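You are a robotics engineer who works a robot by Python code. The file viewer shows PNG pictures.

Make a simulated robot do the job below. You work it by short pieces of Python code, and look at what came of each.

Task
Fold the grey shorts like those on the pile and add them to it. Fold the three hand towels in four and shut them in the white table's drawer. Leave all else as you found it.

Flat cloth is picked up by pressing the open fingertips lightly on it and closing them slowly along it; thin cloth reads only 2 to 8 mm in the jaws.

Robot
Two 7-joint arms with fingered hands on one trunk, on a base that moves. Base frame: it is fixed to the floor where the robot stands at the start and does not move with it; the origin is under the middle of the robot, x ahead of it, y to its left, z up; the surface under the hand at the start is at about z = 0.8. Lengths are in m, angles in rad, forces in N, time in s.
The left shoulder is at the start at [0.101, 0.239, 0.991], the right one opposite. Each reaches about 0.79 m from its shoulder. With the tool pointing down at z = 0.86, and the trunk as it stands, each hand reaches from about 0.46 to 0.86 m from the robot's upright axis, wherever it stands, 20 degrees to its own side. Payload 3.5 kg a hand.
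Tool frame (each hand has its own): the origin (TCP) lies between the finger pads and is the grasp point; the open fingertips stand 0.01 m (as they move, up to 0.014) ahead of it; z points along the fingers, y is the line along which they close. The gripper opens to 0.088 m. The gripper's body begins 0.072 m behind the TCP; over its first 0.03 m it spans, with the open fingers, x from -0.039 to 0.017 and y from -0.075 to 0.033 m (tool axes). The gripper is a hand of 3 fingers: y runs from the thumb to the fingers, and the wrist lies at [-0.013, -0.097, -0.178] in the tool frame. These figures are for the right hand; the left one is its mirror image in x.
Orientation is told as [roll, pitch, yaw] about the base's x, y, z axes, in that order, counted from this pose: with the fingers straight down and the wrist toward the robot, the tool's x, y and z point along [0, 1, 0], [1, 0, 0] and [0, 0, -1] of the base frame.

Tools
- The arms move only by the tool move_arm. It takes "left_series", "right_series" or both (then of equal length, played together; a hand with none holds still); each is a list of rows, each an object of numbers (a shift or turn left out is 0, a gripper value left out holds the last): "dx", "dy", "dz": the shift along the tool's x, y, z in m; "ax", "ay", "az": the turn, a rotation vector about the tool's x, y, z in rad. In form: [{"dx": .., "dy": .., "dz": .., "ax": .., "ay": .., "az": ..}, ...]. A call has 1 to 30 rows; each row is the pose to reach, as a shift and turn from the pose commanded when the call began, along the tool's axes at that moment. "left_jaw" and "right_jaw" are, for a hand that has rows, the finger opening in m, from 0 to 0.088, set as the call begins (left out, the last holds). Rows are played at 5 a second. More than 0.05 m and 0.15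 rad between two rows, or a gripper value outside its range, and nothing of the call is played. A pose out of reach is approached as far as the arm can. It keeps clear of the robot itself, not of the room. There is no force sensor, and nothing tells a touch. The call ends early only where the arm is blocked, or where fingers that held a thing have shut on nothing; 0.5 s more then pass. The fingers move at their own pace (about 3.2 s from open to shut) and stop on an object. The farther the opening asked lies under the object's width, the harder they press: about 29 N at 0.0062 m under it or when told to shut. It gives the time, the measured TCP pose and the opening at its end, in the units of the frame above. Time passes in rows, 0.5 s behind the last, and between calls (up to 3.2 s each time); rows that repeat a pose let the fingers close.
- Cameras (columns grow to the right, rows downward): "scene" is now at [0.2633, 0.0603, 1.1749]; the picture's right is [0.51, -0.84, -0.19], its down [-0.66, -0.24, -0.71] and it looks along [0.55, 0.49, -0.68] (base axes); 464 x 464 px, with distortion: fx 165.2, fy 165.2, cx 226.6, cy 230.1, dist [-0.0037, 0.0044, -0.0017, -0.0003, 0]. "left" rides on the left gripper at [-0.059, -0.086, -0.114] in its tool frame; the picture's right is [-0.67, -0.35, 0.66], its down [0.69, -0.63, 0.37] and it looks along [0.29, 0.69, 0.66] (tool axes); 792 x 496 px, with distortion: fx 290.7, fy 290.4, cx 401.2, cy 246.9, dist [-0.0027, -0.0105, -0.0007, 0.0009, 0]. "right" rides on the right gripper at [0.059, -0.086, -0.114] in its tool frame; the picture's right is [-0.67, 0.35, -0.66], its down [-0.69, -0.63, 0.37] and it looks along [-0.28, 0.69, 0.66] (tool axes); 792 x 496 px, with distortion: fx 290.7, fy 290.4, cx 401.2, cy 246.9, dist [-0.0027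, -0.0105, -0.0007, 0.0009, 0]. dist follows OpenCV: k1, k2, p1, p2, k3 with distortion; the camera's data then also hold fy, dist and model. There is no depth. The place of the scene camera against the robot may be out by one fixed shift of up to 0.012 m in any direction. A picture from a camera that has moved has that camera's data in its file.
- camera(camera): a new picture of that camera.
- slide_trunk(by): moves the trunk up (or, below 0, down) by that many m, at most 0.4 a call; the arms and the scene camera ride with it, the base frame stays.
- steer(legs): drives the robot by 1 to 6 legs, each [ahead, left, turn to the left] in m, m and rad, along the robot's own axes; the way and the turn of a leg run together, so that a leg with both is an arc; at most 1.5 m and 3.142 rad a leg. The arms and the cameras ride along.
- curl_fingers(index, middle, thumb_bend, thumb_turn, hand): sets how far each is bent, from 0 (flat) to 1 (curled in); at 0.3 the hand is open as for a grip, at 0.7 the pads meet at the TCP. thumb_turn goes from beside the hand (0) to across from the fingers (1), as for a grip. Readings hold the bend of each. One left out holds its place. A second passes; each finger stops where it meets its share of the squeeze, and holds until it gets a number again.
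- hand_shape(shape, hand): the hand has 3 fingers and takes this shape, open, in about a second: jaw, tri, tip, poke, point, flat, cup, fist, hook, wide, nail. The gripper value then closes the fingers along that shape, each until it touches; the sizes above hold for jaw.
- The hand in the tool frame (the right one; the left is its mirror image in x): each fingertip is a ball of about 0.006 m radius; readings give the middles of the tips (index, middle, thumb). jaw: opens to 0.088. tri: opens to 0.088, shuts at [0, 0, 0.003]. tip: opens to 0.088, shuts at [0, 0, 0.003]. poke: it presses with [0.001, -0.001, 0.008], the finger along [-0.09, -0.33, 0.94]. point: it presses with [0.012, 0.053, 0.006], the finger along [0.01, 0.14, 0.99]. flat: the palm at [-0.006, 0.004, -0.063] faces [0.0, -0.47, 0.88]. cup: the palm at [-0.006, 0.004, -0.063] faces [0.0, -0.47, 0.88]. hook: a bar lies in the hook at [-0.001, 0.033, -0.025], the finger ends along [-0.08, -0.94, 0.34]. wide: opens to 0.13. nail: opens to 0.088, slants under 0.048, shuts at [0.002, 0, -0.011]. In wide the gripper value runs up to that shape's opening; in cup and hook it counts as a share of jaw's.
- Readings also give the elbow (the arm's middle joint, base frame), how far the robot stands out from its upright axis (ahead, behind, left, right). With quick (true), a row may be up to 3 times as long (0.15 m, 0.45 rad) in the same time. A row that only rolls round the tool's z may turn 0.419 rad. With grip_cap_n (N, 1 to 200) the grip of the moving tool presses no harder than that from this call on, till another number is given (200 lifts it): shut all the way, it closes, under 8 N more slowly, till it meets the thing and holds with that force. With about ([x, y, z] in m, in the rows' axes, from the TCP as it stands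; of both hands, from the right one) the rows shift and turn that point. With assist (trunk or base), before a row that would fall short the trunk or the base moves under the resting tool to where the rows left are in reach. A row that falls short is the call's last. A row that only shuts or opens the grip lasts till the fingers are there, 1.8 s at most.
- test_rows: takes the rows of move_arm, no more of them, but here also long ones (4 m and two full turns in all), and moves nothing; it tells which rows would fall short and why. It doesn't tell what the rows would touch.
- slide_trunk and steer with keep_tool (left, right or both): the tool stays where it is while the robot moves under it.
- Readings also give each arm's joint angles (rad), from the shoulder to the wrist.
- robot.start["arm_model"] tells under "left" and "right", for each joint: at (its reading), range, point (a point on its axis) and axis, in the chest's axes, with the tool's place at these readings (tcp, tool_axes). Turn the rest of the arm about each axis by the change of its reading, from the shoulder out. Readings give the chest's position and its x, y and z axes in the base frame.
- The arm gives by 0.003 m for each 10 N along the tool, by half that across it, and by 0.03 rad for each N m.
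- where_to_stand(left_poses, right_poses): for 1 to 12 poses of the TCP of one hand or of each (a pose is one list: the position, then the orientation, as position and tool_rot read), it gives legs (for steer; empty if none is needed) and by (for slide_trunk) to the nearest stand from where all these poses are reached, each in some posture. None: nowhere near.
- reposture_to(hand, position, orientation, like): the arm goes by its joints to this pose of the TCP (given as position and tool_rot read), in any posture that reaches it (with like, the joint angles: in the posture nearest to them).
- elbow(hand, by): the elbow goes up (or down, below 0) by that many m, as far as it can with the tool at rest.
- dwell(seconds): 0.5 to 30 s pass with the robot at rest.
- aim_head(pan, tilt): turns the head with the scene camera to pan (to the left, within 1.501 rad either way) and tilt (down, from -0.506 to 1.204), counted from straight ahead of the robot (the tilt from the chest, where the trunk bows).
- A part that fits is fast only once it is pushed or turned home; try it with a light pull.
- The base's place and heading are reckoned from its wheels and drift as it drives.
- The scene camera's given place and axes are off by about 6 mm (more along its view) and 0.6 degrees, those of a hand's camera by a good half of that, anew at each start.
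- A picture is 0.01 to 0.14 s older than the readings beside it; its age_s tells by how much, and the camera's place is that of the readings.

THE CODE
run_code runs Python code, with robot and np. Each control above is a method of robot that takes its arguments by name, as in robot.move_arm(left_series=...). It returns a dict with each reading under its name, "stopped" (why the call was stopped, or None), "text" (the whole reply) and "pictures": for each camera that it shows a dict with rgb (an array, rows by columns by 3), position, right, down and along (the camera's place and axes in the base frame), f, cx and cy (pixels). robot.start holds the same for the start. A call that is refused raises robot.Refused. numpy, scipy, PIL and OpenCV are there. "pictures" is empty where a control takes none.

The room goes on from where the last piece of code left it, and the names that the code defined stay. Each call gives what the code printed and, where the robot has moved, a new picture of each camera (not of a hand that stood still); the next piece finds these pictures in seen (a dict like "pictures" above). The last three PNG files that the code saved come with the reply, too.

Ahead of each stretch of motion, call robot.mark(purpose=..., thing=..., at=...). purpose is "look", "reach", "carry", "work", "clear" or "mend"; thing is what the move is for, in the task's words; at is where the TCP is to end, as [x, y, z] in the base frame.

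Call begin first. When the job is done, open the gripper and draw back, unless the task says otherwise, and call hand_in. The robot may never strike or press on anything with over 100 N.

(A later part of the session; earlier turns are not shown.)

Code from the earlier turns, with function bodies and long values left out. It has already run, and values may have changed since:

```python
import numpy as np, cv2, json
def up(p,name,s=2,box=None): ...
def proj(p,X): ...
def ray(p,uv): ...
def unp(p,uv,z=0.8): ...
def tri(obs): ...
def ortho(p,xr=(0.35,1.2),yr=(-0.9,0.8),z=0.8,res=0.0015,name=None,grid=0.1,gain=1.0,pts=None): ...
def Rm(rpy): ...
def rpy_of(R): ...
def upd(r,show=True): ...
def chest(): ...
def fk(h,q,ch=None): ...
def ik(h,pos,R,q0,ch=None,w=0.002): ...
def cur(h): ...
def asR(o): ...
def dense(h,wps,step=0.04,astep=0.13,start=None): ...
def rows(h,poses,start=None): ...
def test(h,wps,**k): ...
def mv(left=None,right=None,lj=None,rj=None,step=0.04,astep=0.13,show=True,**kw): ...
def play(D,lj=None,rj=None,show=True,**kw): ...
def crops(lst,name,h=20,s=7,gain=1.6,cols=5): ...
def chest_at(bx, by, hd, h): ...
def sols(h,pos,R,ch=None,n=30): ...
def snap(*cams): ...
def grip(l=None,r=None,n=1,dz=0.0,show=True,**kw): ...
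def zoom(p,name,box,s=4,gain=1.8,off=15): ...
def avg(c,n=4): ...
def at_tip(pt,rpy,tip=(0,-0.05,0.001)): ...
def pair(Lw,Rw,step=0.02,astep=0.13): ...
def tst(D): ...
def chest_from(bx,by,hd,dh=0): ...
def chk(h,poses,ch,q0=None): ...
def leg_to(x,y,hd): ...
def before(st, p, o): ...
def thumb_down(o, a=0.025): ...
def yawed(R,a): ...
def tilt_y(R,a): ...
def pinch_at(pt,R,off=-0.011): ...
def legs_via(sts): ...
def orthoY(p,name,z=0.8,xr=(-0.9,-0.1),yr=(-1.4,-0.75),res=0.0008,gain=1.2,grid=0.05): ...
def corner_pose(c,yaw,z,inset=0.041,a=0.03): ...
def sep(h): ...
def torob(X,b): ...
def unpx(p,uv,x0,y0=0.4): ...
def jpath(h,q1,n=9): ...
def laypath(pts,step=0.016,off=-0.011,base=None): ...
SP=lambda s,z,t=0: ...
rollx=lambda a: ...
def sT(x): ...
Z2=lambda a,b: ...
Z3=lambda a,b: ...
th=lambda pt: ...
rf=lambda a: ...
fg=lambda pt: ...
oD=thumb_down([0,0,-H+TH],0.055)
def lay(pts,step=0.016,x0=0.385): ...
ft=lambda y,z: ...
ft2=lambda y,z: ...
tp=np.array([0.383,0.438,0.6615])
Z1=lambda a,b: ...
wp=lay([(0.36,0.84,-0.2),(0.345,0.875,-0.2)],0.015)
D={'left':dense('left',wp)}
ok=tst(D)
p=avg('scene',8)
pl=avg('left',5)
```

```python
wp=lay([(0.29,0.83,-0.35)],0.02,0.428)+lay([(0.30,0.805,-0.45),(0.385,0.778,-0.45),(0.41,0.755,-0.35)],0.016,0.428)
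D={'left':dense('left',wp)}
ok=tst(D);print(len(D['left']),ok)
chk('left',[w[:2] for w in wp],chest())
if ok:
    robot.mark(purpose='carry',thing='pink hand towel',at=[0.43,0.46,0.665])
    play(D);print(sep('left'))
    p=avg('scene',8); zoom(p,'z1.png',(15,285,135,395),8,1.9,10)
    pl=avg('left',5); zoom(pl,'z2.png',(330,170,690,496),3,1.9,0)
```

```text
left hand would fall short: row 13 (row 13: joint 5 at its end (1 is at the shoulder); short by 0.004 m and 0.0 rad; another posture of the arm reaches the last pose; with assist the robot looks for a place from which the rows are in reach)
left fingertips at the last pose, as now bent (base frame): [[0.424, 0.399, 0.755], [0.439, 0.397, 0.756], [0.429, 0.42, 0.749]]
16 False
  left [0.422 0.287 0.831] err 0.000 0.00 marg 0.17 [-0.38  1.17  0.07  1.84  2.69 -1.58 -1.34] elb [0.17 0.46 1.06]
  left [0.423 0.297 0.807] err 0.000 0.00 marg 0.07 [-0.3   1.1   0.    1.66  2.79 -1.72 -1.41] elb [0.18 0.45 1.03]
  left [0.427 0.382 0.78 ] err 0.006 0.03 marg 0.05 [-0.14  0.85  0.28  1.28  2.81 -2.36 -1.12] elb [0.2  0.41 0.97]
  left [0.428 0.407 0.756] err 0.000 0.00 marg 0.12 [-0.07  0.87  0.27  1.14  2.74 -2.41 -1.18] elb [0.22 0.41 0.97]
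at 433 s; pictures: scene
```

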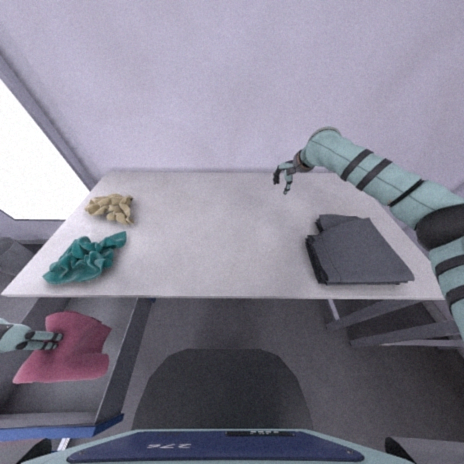

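```python
wp=lay([(0.29,0.83,-0.33)],0.02,0.428)+lay([(0.30,0.805,-0.36),(0.385,0.778,-0.3),(0.41,0.757,-0.22)],0.016,0.428)
D={'left':dense('left',wp)}
ok=tst(D);print(len(D['left']),ok)
if ok:
    robot.mark(purpose='carry',thing='pink hand towel',at=[0.43,0.46,0.665])
    play(D);print(sep('left'))
    p=avg('scene',8); zoom(p,'z1.png',(15,285,135,395),8,1.9,10)
    pl=avg('left',5); zoom(pl,'z2.png',(330,170,690,496),3,1.9,0)
```

```text
16 True
t 436.6 stopped None
  left [0.4283, 0.407, 0.757] [0.017, -0.278, -1.625] gap 0.003 q [-0.202, 1.145, -0.038, 1.321, 2.702, -1.845, -1.539] elb [0.205, 0.454, 1.035]
  right [0.8223, -0.2844, 0.9911] [0.0, 0.011, 0.297] gap 0.0495 q [1.332, 0.901, -0.948, 1.307, 1.564, -1.29, 0.707] elb [0.482, -0.464, 1.14]
  base [0.1731, -0.061, -0.034] trunk [-0.239, 0.216] chest [0.1821, -0.0586, 1.1623] [0.9914, -0.0345, -0.1263] out [0.72, 0.26, 0.66, 0.46]
(0.0211, -0.003)
at 437 s; pictures: scene, left, z1.png, z2.png
```

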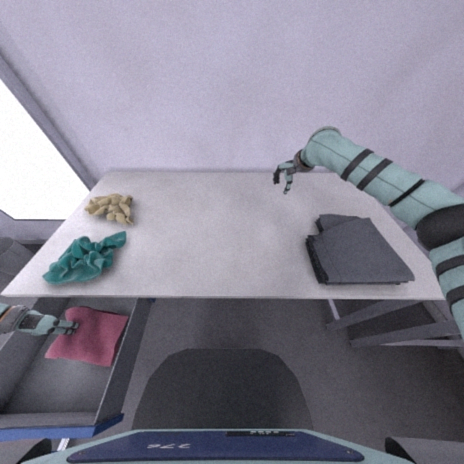

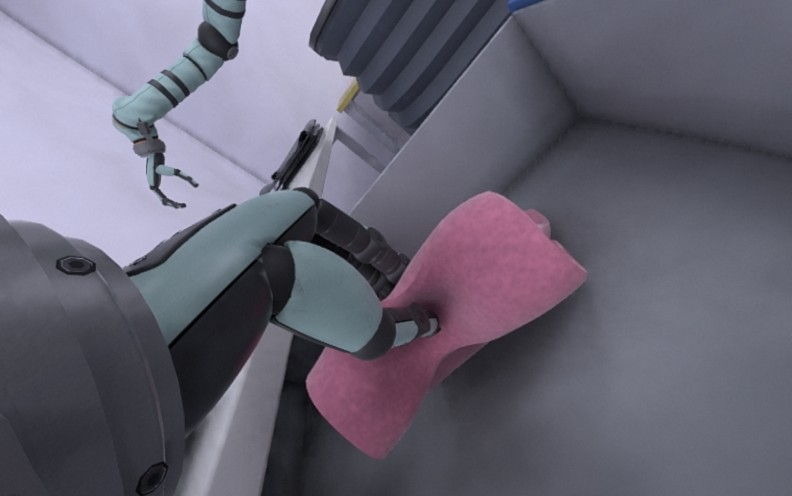

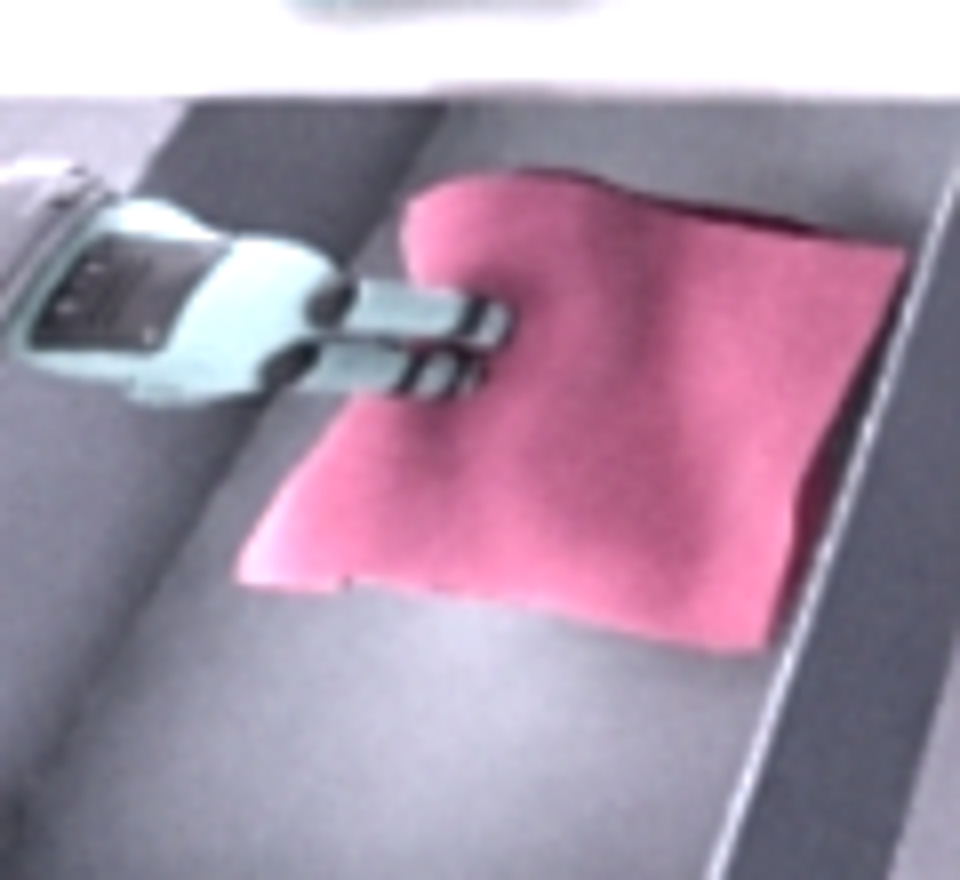

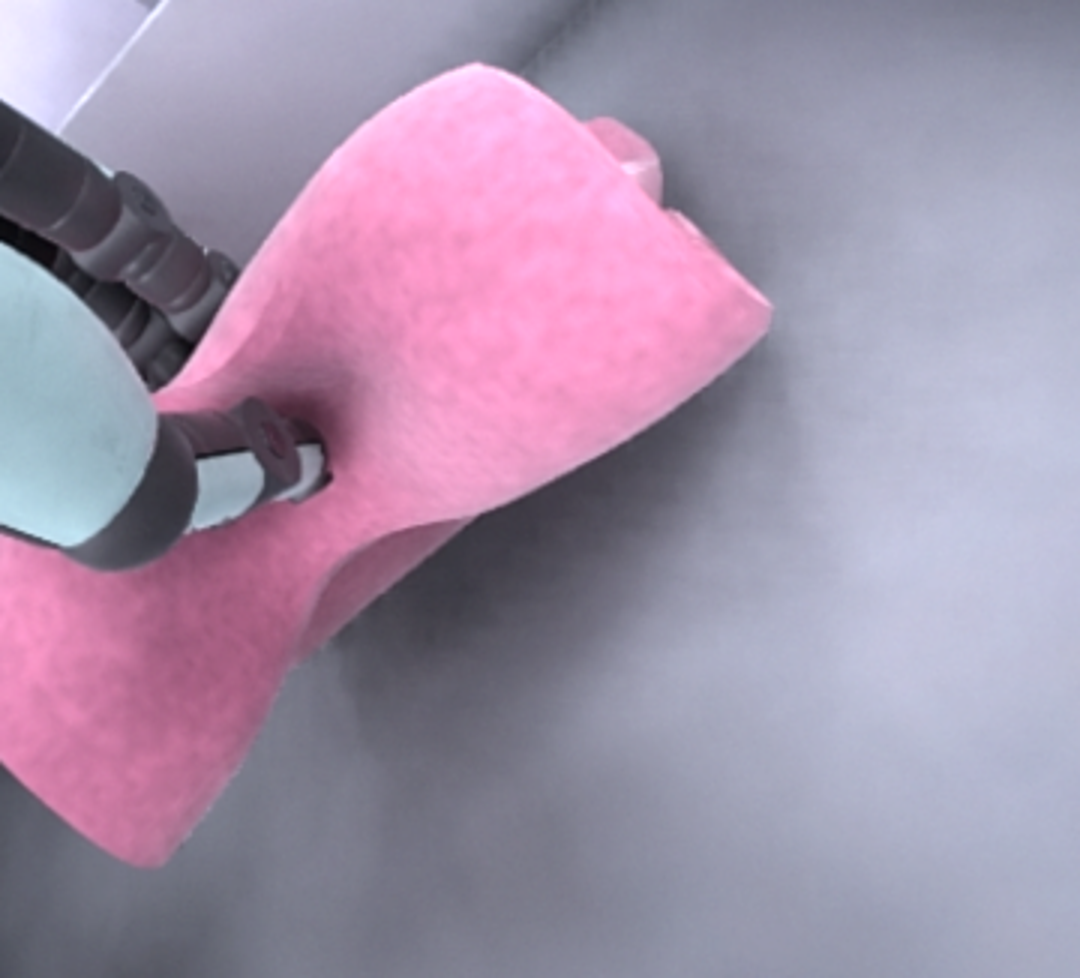

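```python
wp=lay([(0.44,0.735,-0.05),(0.468,0.70,0.15),(0.466,0.682,0.15),(0.452,0.667,0.07),(0.452,0.6635,0.055)],0.011,0.428)
D={'left':dense('left',wp)}
ok=tst(D);print(len(D['left']),ok,wp[-1][0])
if ok:
    play(D)
    robot.mark(purpose='clear',thing='pink hand towel',at=[0.43,0.40,0.88])
    r=robot.move_arm(left_series=[{'dz':0.0}]*11,left_jaw=0.08);upd(r)
    pc,Rc=cur('left')
    mv(left=[(pc+[0,0,0.03],Rc,0.012),(np.array([0.42,0.40,0.86]),Rc,0.035)])
    p=avg('scene',8); ortho(p,(0.3,0.57),(0.22,0.58),0.66,0.0004,'o2.png',grid=0.05,gain=1.7)
    pl=avg('left',4); ortho(pl,(0.3,0.57),(0.22,0.58),0.665,0.0004,'o1.png',grid=0.05,gain=1.5)
```

```text
14 True [0.43043033 0.44860424 0.66350023]
t 439.8 stopped None
  left [0.4309, 0.4488, 0.6676] [-0.007, 0.012, -1.621] gap 0.0007 q [-0.073, 1.012, -0.112, 1.127, 2.253, -1.665, -1.67] elb [0.226, 0.433, 0.995]
  right [0.822, -0.2852, 0.991] [0.0, 0.011, 0.297] gap 0.0495 q [1.332, 0.899, -0.948, 1.306, 1.564, -1.29, 0.707] elb [0.483, -0.464, 1.14]
  base [0.1731, -0.0609, -0.034] trunk [-0.239, 0.216] chest [0.1815, -0.0597, 1.1625] [0.9915, -0.0343, -0.1257] out [0.72, 0.26, 0.66, 0.46]
  OFF left [0.0005 0.0002 0.0041] 0.013
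t 442.8 stopped None
  left [0.4308, 0.4484, 0.6657] [-0.005, -0.003, -1.62] gap 0.0789 q [-0.063, 1.005, -0.113, 1.105, 2.269, -1.681, -1.681] elb [0.228, 0.432, 0.993]
  right [0.8222, -0.2849, 0.991] [0.0, 0.011, 0.297] gap 0.0495 q [1.332, 0.901, -0.948, 1.307, 1.564, -1.29, 0.707] elb [0.483, -0.464, 1.14]
  base [0.1731, -0.0609, -0.034] trunk [-0.239, 0.216] chest [0.1819, -0.0593, 1.1624] [0.9914, -0.0344, -0.1261] out [0.72, 0.26, 0.66, 0.46]
t 445.0 stopped None
  left [0.42, 0.3993, 0.8574] [-0.007, 0.004, -1.621] gap 0.0784 q [-0.627, 1.375, 0.368, 1.827, 2.538, -1.587, -1.302] elb [0.165, 0.475, 1.132]
  right [0.8225, -0.2842, 0.9909] [0.0, 0.011, 0.297] gap 0.0495 q [1.332, 0.899, -0.948, 1.306, 1.564, -1.29, 0.707] elb [0.483, -0.464, 1.14]
  base [0.1731, -0.061, -0.034] trunk [-0.239, 0.216] chest [0.1822, -0.0585, 1.1623] [0.9914, -0.0345, -0.1264] out [0.72, 0.26, 0.62, 0.46]
at 445 s; pictures: scene, left, o2.png, o1.png
```

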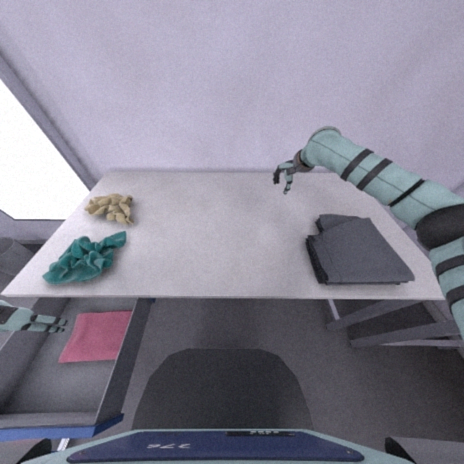

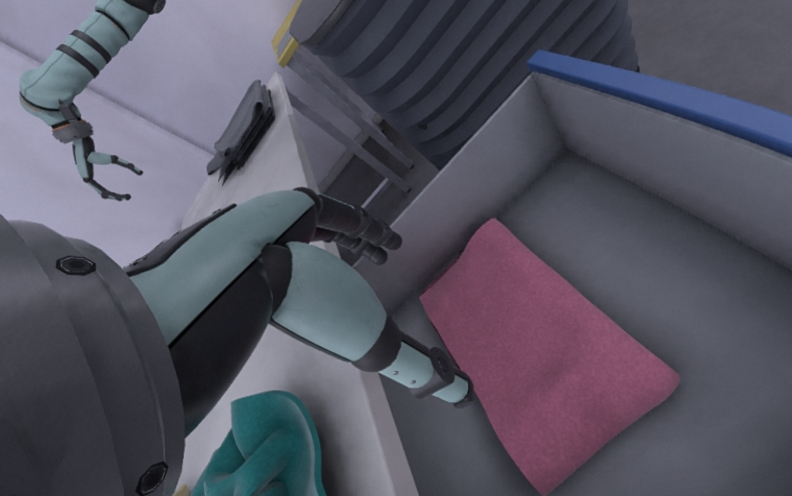

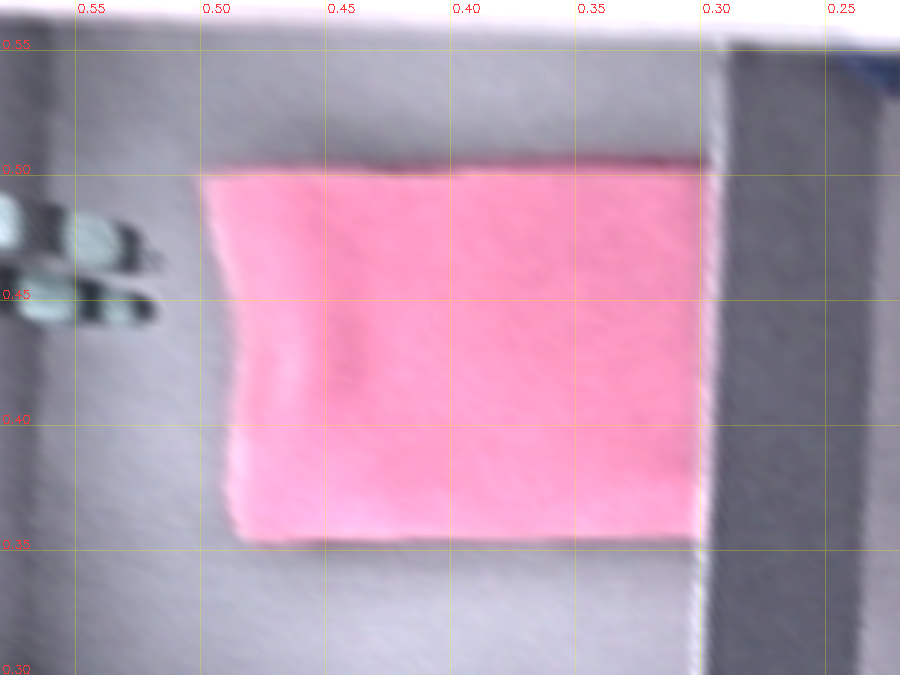

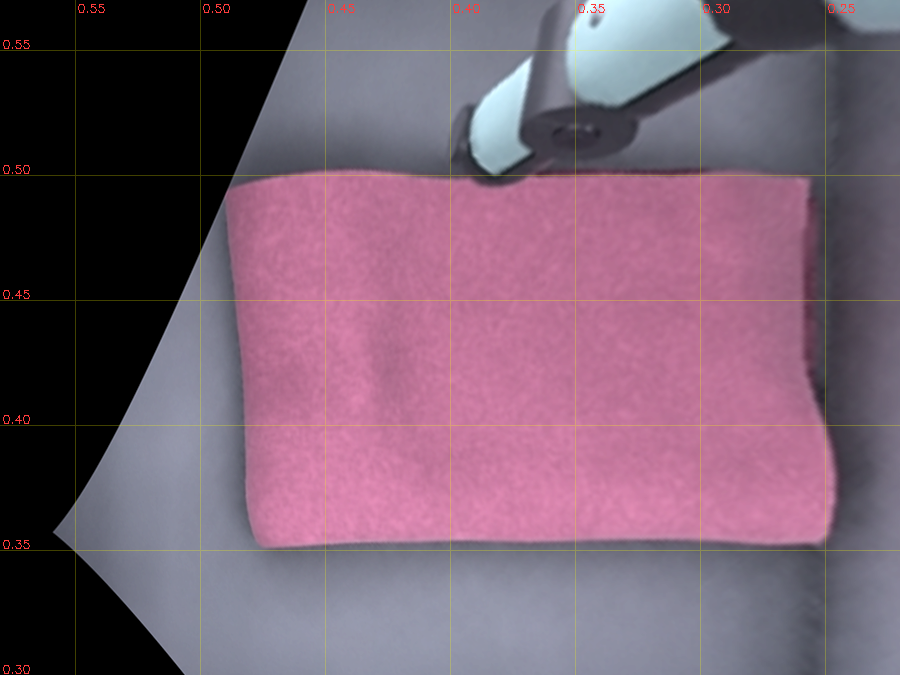

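```python
p=avg('scene',16)
ortho(p,(0.53,1.10),(0.25,0.70),0.83,0.0006,'o1.png',grid=0.05,gain=1.4)
zoom(p,'z1.png',(35,222,135,292),10,1.6,10)
zoom(p,'z2.png',(75,185,145,232),14,1.3,10)
```

```text
at 445 s; pictures: o1.png, z1.png, z2.png
```

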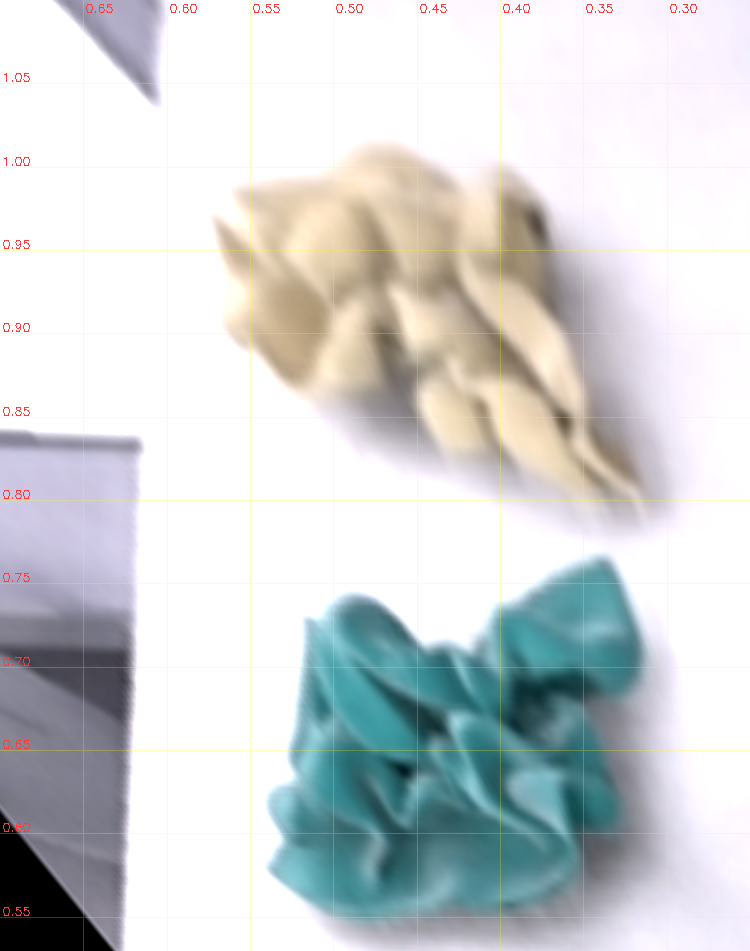

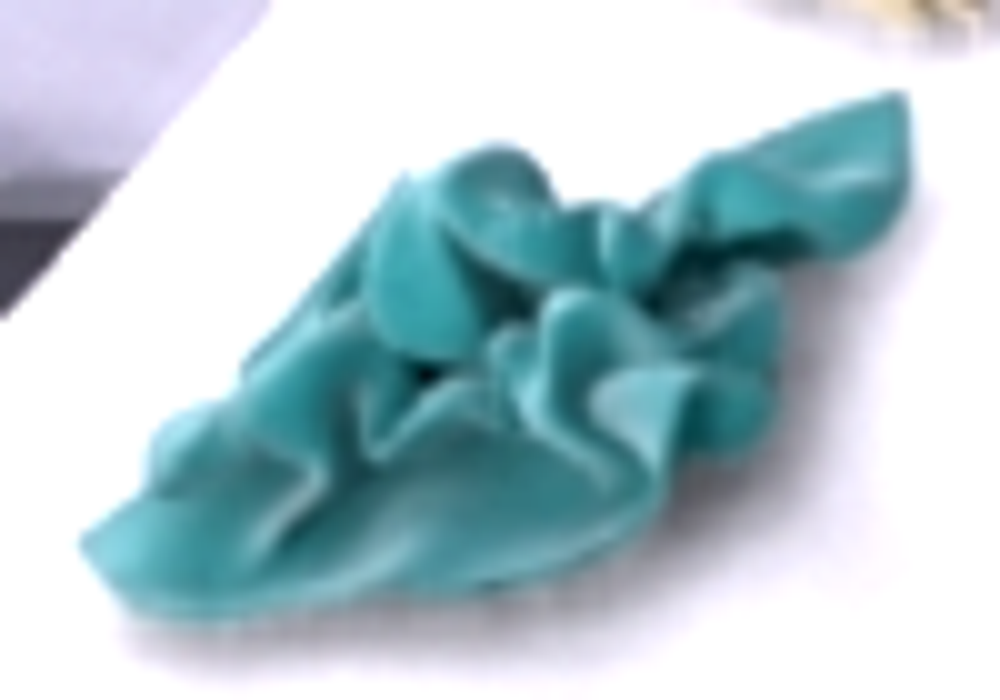

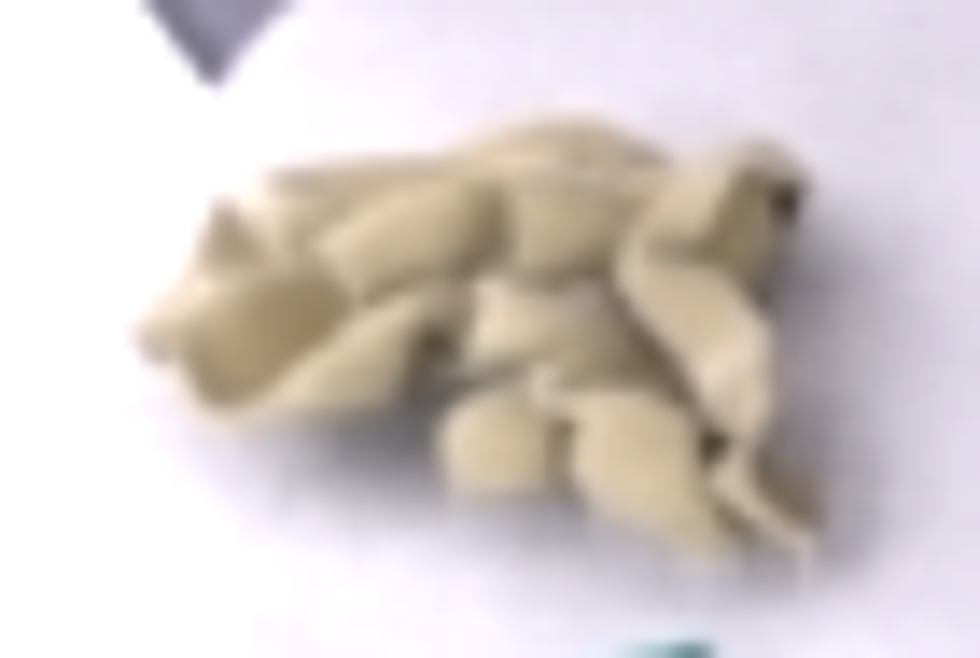

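```python
wp=[([0.47,0.40,0.93],[0,0,-1.55]),([0.62,0.41,0.985],[0,0,-1.4]),([0.77,0.41,0.985],[0,0,-1.25])]
D={'left':dense('left',wp)}
ok=tst(D);print(len(D['left']),ok)
if ok:
    robot.mark(purpose='reach',thing='teal hand towel',at=[0.77,0.41,0.985])
    play(D,lj=0.05)
    pl=avg('left',5);plA=pl
    ortho(pl,(0.53,0.83),(0.28,0.62),0.835,0.0004,'o1.png',grid=0.05,gain=1.7)
    zoom(pl,'z2.png',(380,130,792,496),2.5,1.9,0)
```

```text
left hand would fall short: row 12 (row 12: the arm is stretched; short by 0.014 m and 0.017 rad; the last pose is in reach with the trunk moved by -0.05 m; with assist the robot looks for a place from which the rows are in reach)
left fingertips at the last pose, as now bent (base frame): [[0.779, 0.367, 0.984], [0.792, 0.37, 0.984], [0.755, 0.455, 0.985]]
12 False
at 445 s; pictures: scene
```

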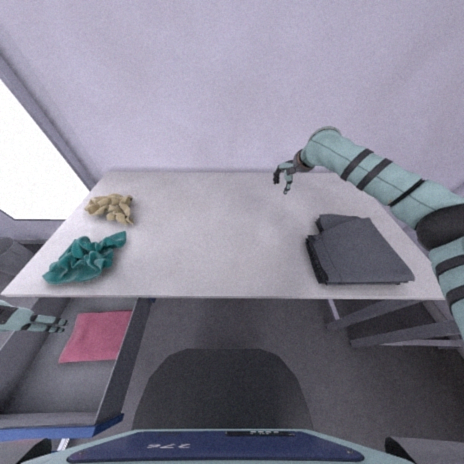

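```python
wp=[([0.47,0.40,0.93],[0,0,-1.5]),([0.60,0.42,0.985],[0,0,-1.15]),([0.74,0.44,0.985],[0,0,-0.8])]
D={'left':dense('left',wp)}
ok=tst(D);print(len(D['left']),ok)
if ok:
    robot.mark(purpose='reach',thing='teal hand towel',at=[0.74,0.44,0.985])
    play(D,lj=0.05)
    pl=avg('left',5);plA=pl
    ortho(pl,(0.53,0.83),(0.28,0.62),0.835,0.0004,'o1.png',grid=0.05,gain=1.7)
    zoom(pl,'z2.png',(380,130,792,496),2.5,1.9,0)
```

```text
11 True
t 447.7 stopped None
  left [0.7401, 0.4408, 0.9864] [-0.002, -0.005, -0.796] gap 0.0499 q [0.894, 1.267, -0.394, 0.918, 2.299, -1.663, -0.525] elb [0.406, 0.429, 1.128]
  right [0.823, -0.2847, 0.9907] [0.0, 0.011, 0.297] gap 0.0495 q [1.325, 0.901, -0.935, 1.314, 1.559, -1.299, 0.712] elb [0.482, -0.464, 1.139]
  base [0.1731, -0.061, -0.034] trunk [-0.239, 0.216] chest [0.184, -0.0591, 1.1628] [0.9912, -0.0344, -0.1275] out [0.72, 0.26, 0.65, 0.47]
at 448 s; pictures: scene, left, o1.png, z2.png
```

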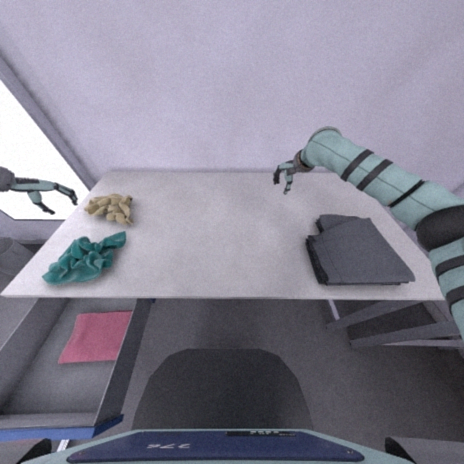

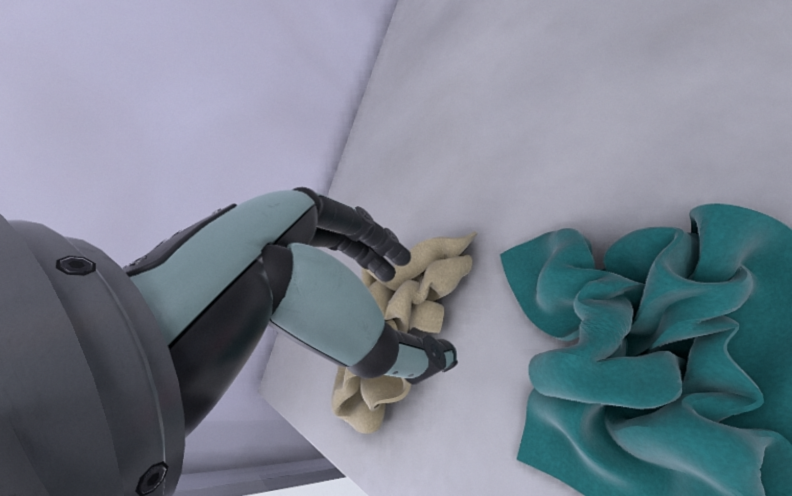

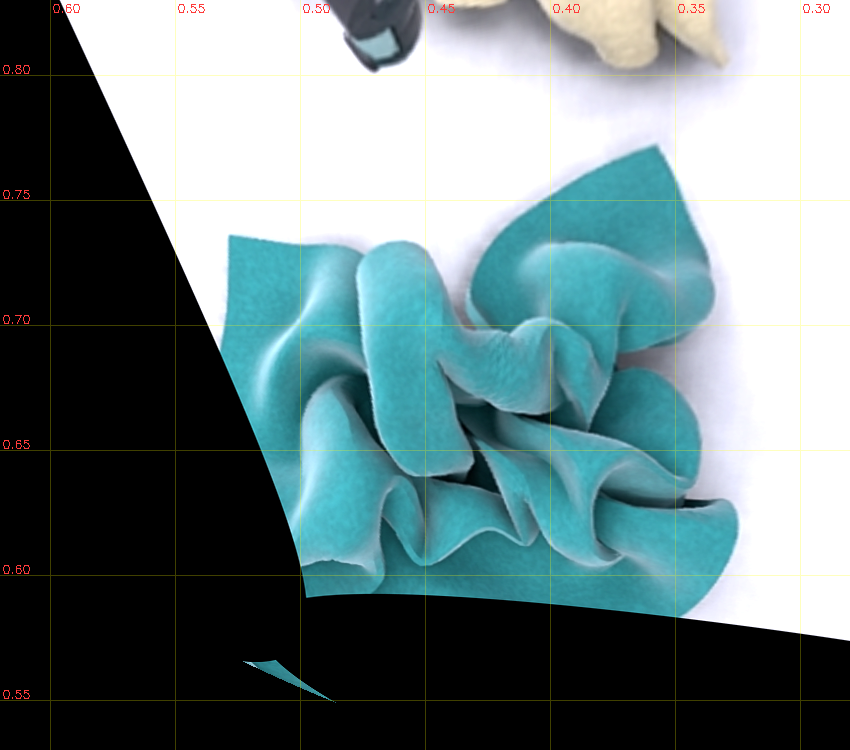

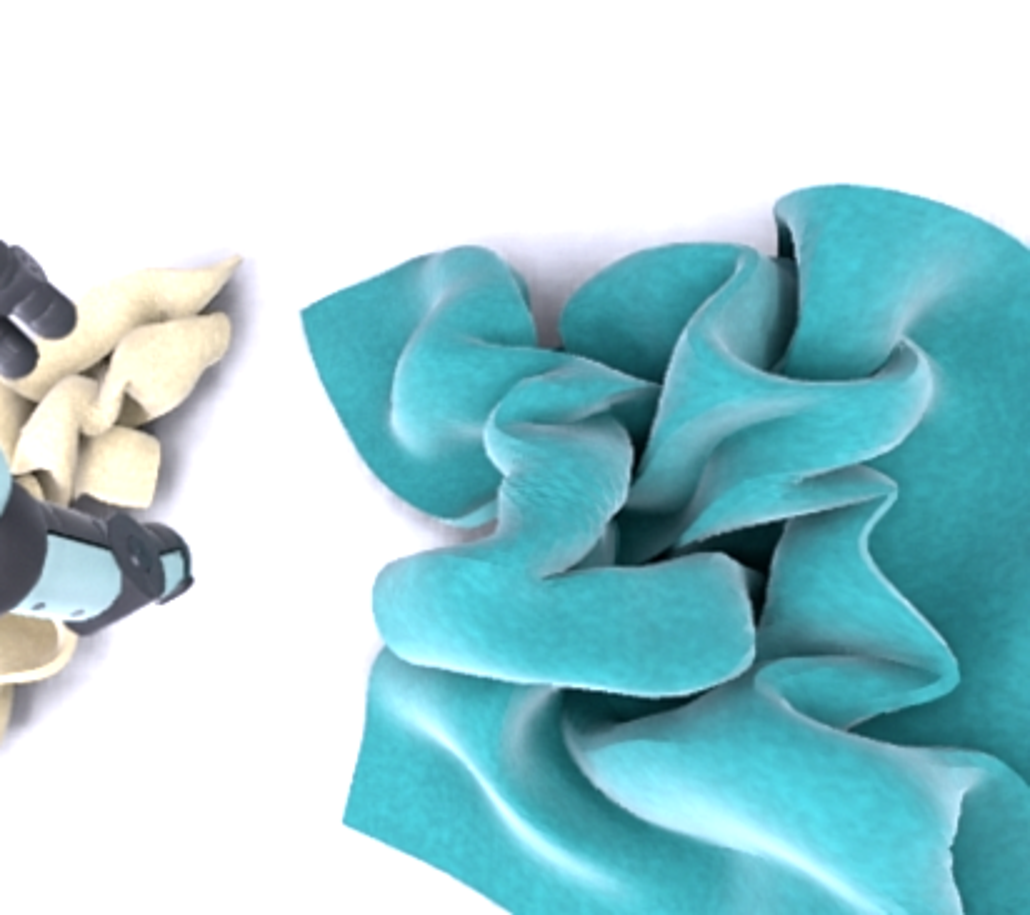

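```python
p=avg('scene',10)
print('K1',tri([(p,(35+903/10-.5,222+92/10-.5)),(pl,(380+302/2.5-.5,130+315/2.5-.5))]))
print('K2',tri([(p,(35+403/10-.5,222+178/10-.5)),(pl,(380+345/2.5-.5,130+822/2.5-.5))]))
print('beige tip',tri([(p,(75+810/14-.5,185+560/14-.5)),(pl,(380+240/2.5-.5,130+257/2.5-.5))]))
ortho(pl,(0.66,0.86),(0.28,0.48),0.81,0.0003,'o1.png',grid=0.02,gain=1.7)
```

```text
K1 (array([0.7831, 0.3501, 0.8108]), [0.0004, 0.0004])
K2 (array([0.743 , 0.5336, 0.8123]), [0.0008, 0.0008])
beige tip (array([0.8116, 0.3235, 0.8197]), [0.0021, 0.0021])
at 448 s; pictures: o1.png
```

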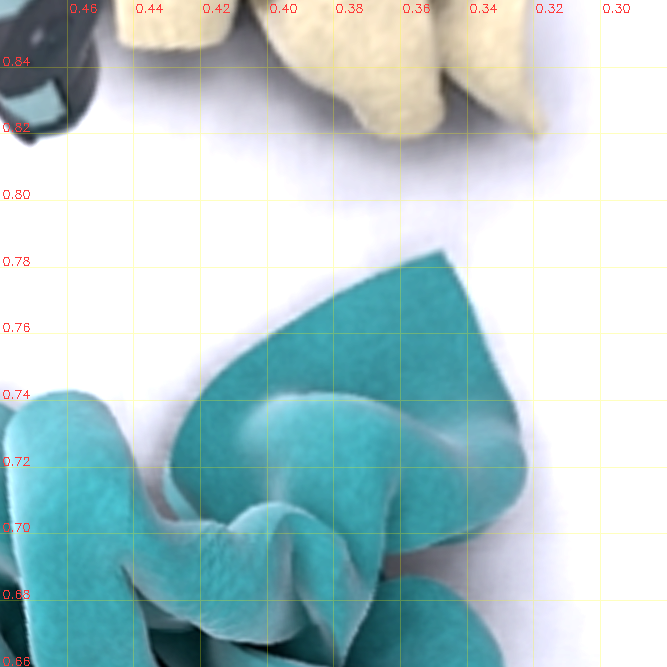

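```python
oA=thumb_down([0,0,-0.4],0.05); oB=thumb_down([0,0,-0.9],0.05)
wp=[([0.762,0.365,0.88],oA,0.03),([0.761,0.357,0.825],oA,0.015),([0.761,0.357,0.8095],oA,0.007),([0.757,0.33,0.8095],oA,0.012),([0.735,0.15,0.8095],oB,0.022),([0.725,-0.02,0.8095],oB,0.022),([0.725,-0.02,0.84],oB,0.015),([0.72,0.10,0.95],[0,0,-0.4],0.035)]
D={'left':dense('left',wp)}
ok=tst({'left':D['left'][:30]});print(len(D['left']),ok)
if ok:
    robot.mark(purpose='carry',thing='teal hand towel',at=[0.725,-0.02,0.81])
    play(D,lj=0.015)
    p=avg('scene',10); ortho(p,(0.48,0.92),(-0.15,0.6),0.815,0.0008,'o1.png',grid=0.05,gain=1.5)
```

```text
40 True
t 456.7 stopped None
  left [0.7192, 0.0997, 0.9471] [-0.003, -0.005, -0.403] gap 0.015 q [0.955, 0.97, -0.702, 1.897, 1.358, -1.489, 1.045] elb [0.456, 0.371, 1.07]
  right [0.8221, -0.2851, 0.9912] [0.0, 0.011, 0.297] gap 0.0495 q [1.325, 0.899, -0.934, 1.314, 1.559, -1.299, 0.71] elb [0.482, -0.464, 1.138]
  base [0.1731, -0.061, -0.034] trunk [-0.239, 0.216] chest [0.183, -0.0595, 1.1625] [0.9913, -0.0345, -0.1269] out [0.72, 0.26, 0.51, 0.47]
at 457 s; pictures: scene, left, o1.png
```

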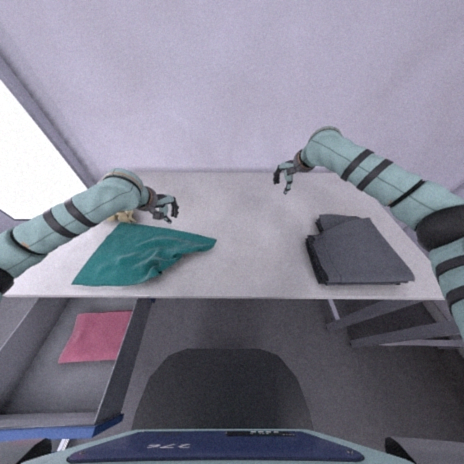

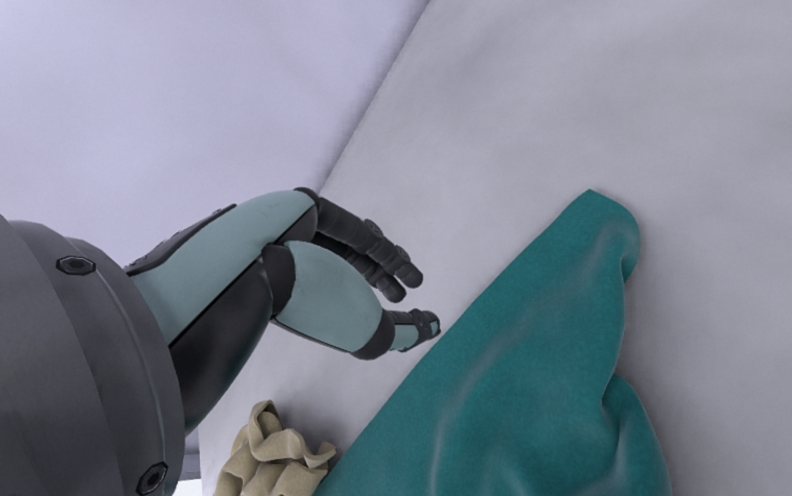

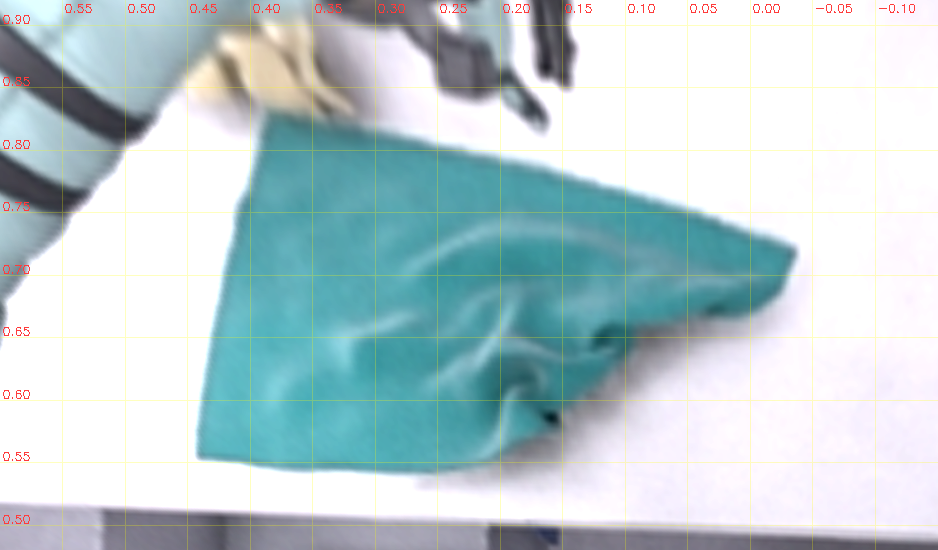

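```python
pl=avg('left',4); ortho(pl,(0.62,0.82),(-0.08,0.14),0.808,0.0003,'o2.png',grid=0.02,gain=1.7)
print(unp(pl,(590,190),0.806))
wl=[([0.775,0.35,0.90],thumb_down([0,0,-0.17],0.055))]
wr=[([0.705,-0.005,0.90],thumb_down([0,0,1.24],0.055))]
D=pair(wl,wr,0.035)
ok=tst(D);print(len(D['left']),ok)
if ok:
    robot.mark(purpose='reach',thing='teal hand towel',at=[0.79,0.35,0.81])
    play(D,lj=0.05,rj=0.05)
    pl=avg('left',4); ortho(pl,(0.7,0.9),(0.24,0.46),0.806,0.0003,'o1.png',grid=0.02,gain=1.7)
    pr=avg('right',4); ortho(pr,(0.6,0.8),(-0.08,0.14),0.806,0.0003,'o3.png',grid=0.02,gain=1.7)
```

```text
[[ 0.727  -0.0449  0.806 ]]
10 True
t 459.2 stopped None
  left [0.7741, 0.3505, 0.8996] [0.004, -0.051, -0.169] gap 0.0499 q [0.684, 1.196, -0.496, 1.431, 1.473, -1.042, 0.412] elb [0.385, 0.43, 1.079]
  right [0.7052, -0.005, 0.8998] [-0.003, -0.054, 1.241] gap 0.0495 q [1.251, 0.419, -1.002, 1.351, 1.616, -1.143, 0.061] elb [0.51, -0.343, 1.061]
  base [0.1731, -0.061, -0.034] trunk [-0.239, 0.216] chest [0.1831, -0.0586, 1.1625] [0.9913, -0.0345, -0.1269] out [0.64, 0.26, 0.57, 0.34]
at 459 s; pictures: scene, right, left, o2.png, o1.png, o3.png
```

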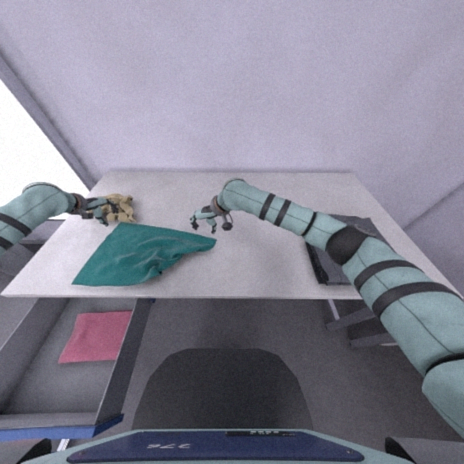

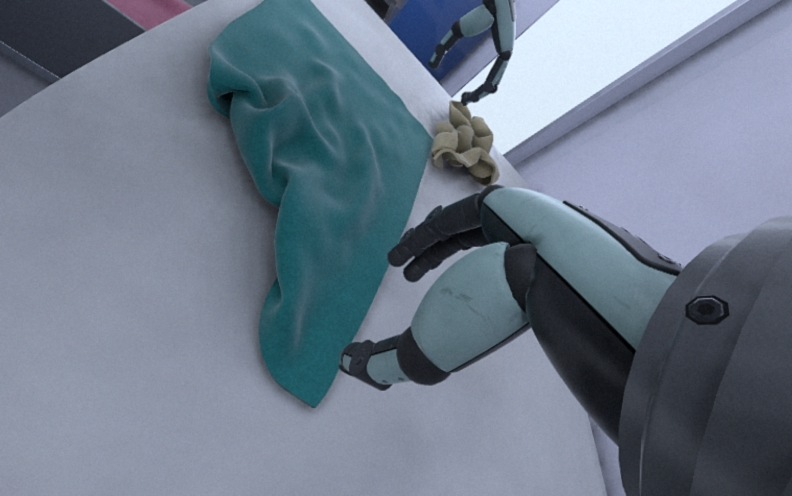

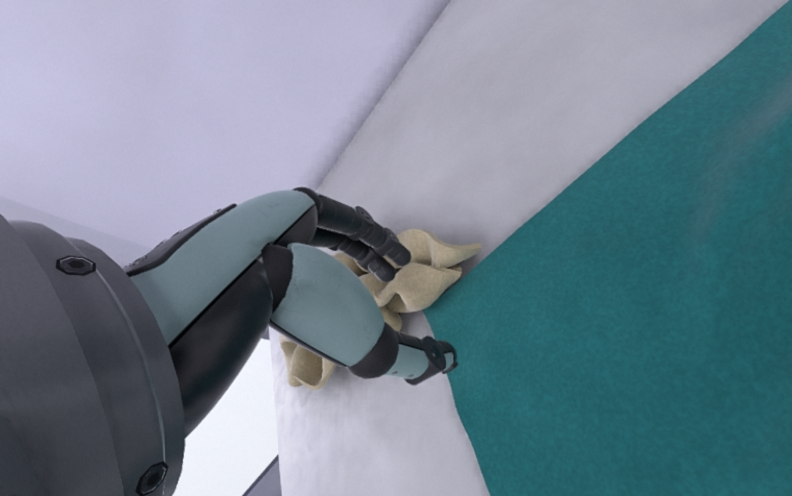

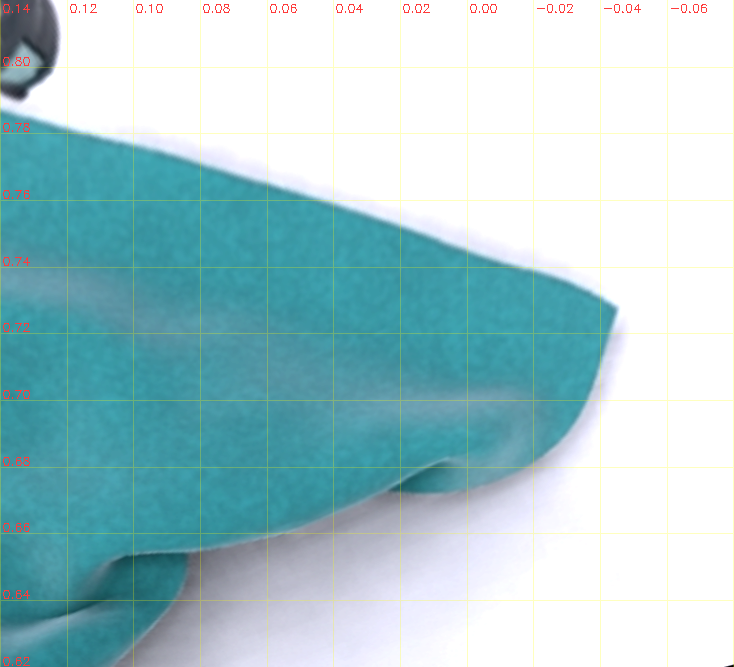

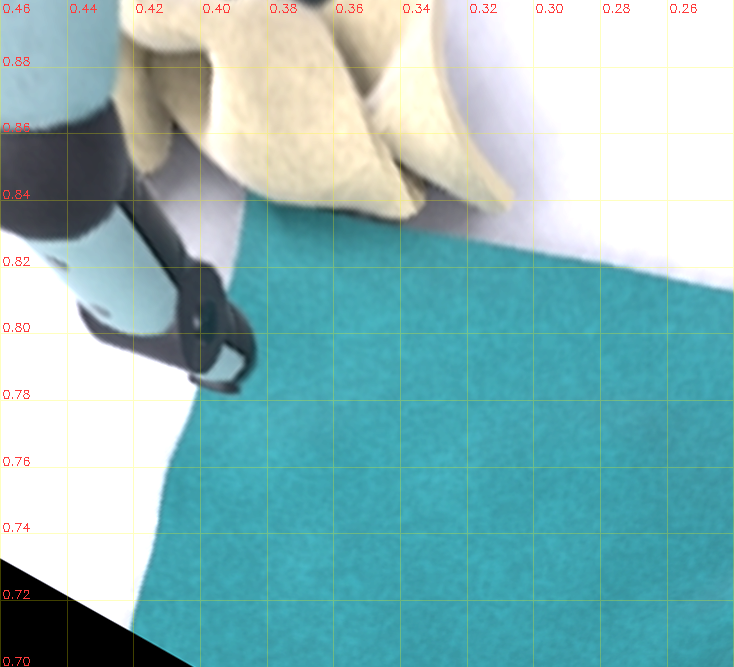

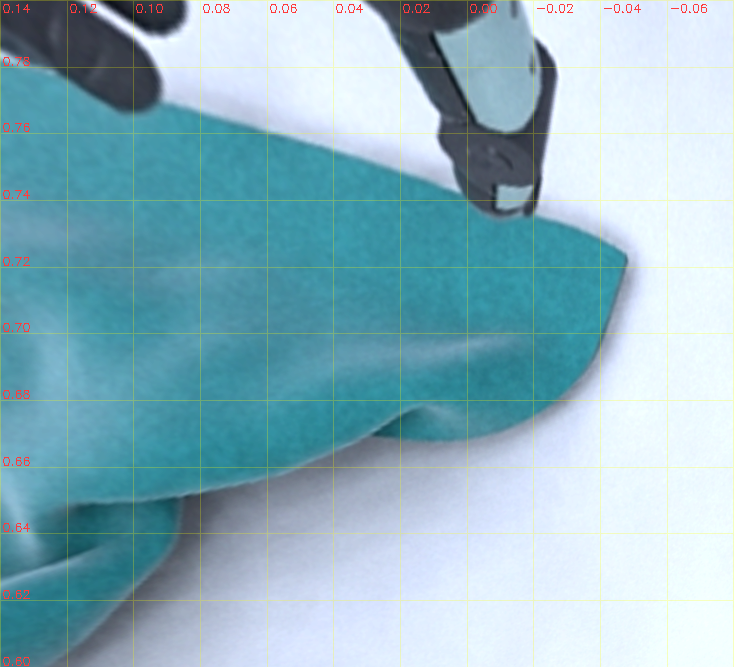

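```python
oR=thumb_down([0,0,1.25],0.055); tp=np.array([0.718,0.001,0.809])
robot.mark(purpose='reach',thing='teal hand towel',at=tp.tolist())
mv(right=[(tp+[0,0,0.016],oR,0.02),(tp,oR,0.006)])
grip(r=0,n=10,dz=0.002)
print(sep('right'))
if sep('right')[0]>0.008:
    wr=[([0.712,-0.02,0.835],oR),([0.68,-0.125,0.84],thumb_down([0,0,1.3],0.055))]
    wl=[([0.77,0.33,0.90],thumb_down([0,0,-0.17],0.055)),([0.76,0.235,0.89],thumb_down([0,0,-0.2],0.055))]
    D=pair(wl,wr,0.02); ok=tst(D);print(ok)
    if ok:
        robot.mark(purpose='carry',thing='teal hand towel',at=[0.68,-0.125,0.84])
        play(D); print(sep('right'))
        pl=avg('left',4); ortho(pl,(0.68,0.9),(0.14,0.36),0.806,0.0003,'o1.png',grid=0.02,gain=1.7)
```

```text
t 461.1 stopped None
  left [0.7737, 0.3507, 0.8995] [0.002, -0.052, -0.169] gap 0.0499 q [0.688, 1.192, -0.497, 1.424, 1.471, -1.042, 0.408] elb [0.386, 0.429, 1.079]
  right [0.7175, 0.0026, 0.8129] [0.0, -0.051, 1.248] gap 0.049 q [1.155, 0.269, -1.005, 1.066, 1.574, -1.009, -0.22] elb [0.495, -0.307, 1.022]
  base [0.1731, -0.061, -0.034] trunk [-0.239, 0.216] chest [0.1813, -0.0582, 1.1627] [0.9915, -0.0346, -0.1252] out [0.64, 0.26, 0.57, 0.31]
  OFF right [-0.0005  0.0016  0.0039] 0.004
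t 465.7 stopped None
  left [0.7737, 0.3505, 0.8998] [0.004, -0.052, -0.169] gap 0.0499 q [0.689, 1.19, -0.497, 1.424, 1.473, -1.042, 0.408] elb [0.386, 0.429, 1.079]
  right [0.7178, 0.0024, 0.8123] [-0.002, -0.054, 1.25] gap 0.0 q [1.154, 0.267, -1.004, 1.063, 1.574, -1.005, -0.227] elb [0.495, -0.307, 1.021]
  base [0.1731, -0.061, -0.034] trunk [-0.239, 0.216] chest [0.181, -0.0587, 1.1626] [0.9915, -0.0345, -0.1251] out [0.64, 0.26, 0.57, 0.31]
(0.0135, -0.0111)
True
t 468.5 stopped None
  left [0.7607, 0.2349, 0.8905] [-0.003, -0.056, -0.199] gap 0.0499 q [0.731, 1.086, -0.586, 1.679, 1.227, -1.166, 0.81] elb [0.405, 0.409, 1.057]
  right [0.6793, -0.1266, 0.834] [0.0, -0.056, 1.295] gap 0.0 q [0.997, 0.691, -0.96, 1.532, 1.709, -1.079, -0.232] elb [0.458, -0.438, 1.026]
  base [0.1731, -0.061, -0.034] trunk [-0.239, 0.216] chest [0.183, -0.059, 1.1624] [0.9913, -0.0345, -0.127] out [0.64, 0.26, 0.55, 0.44]
  OFF right [-0.0007 -0.0016 -0.006 ] 0.005
(0.0143, -0.0107)
at 469 s; pictures: scene, right, left, o1.png
```

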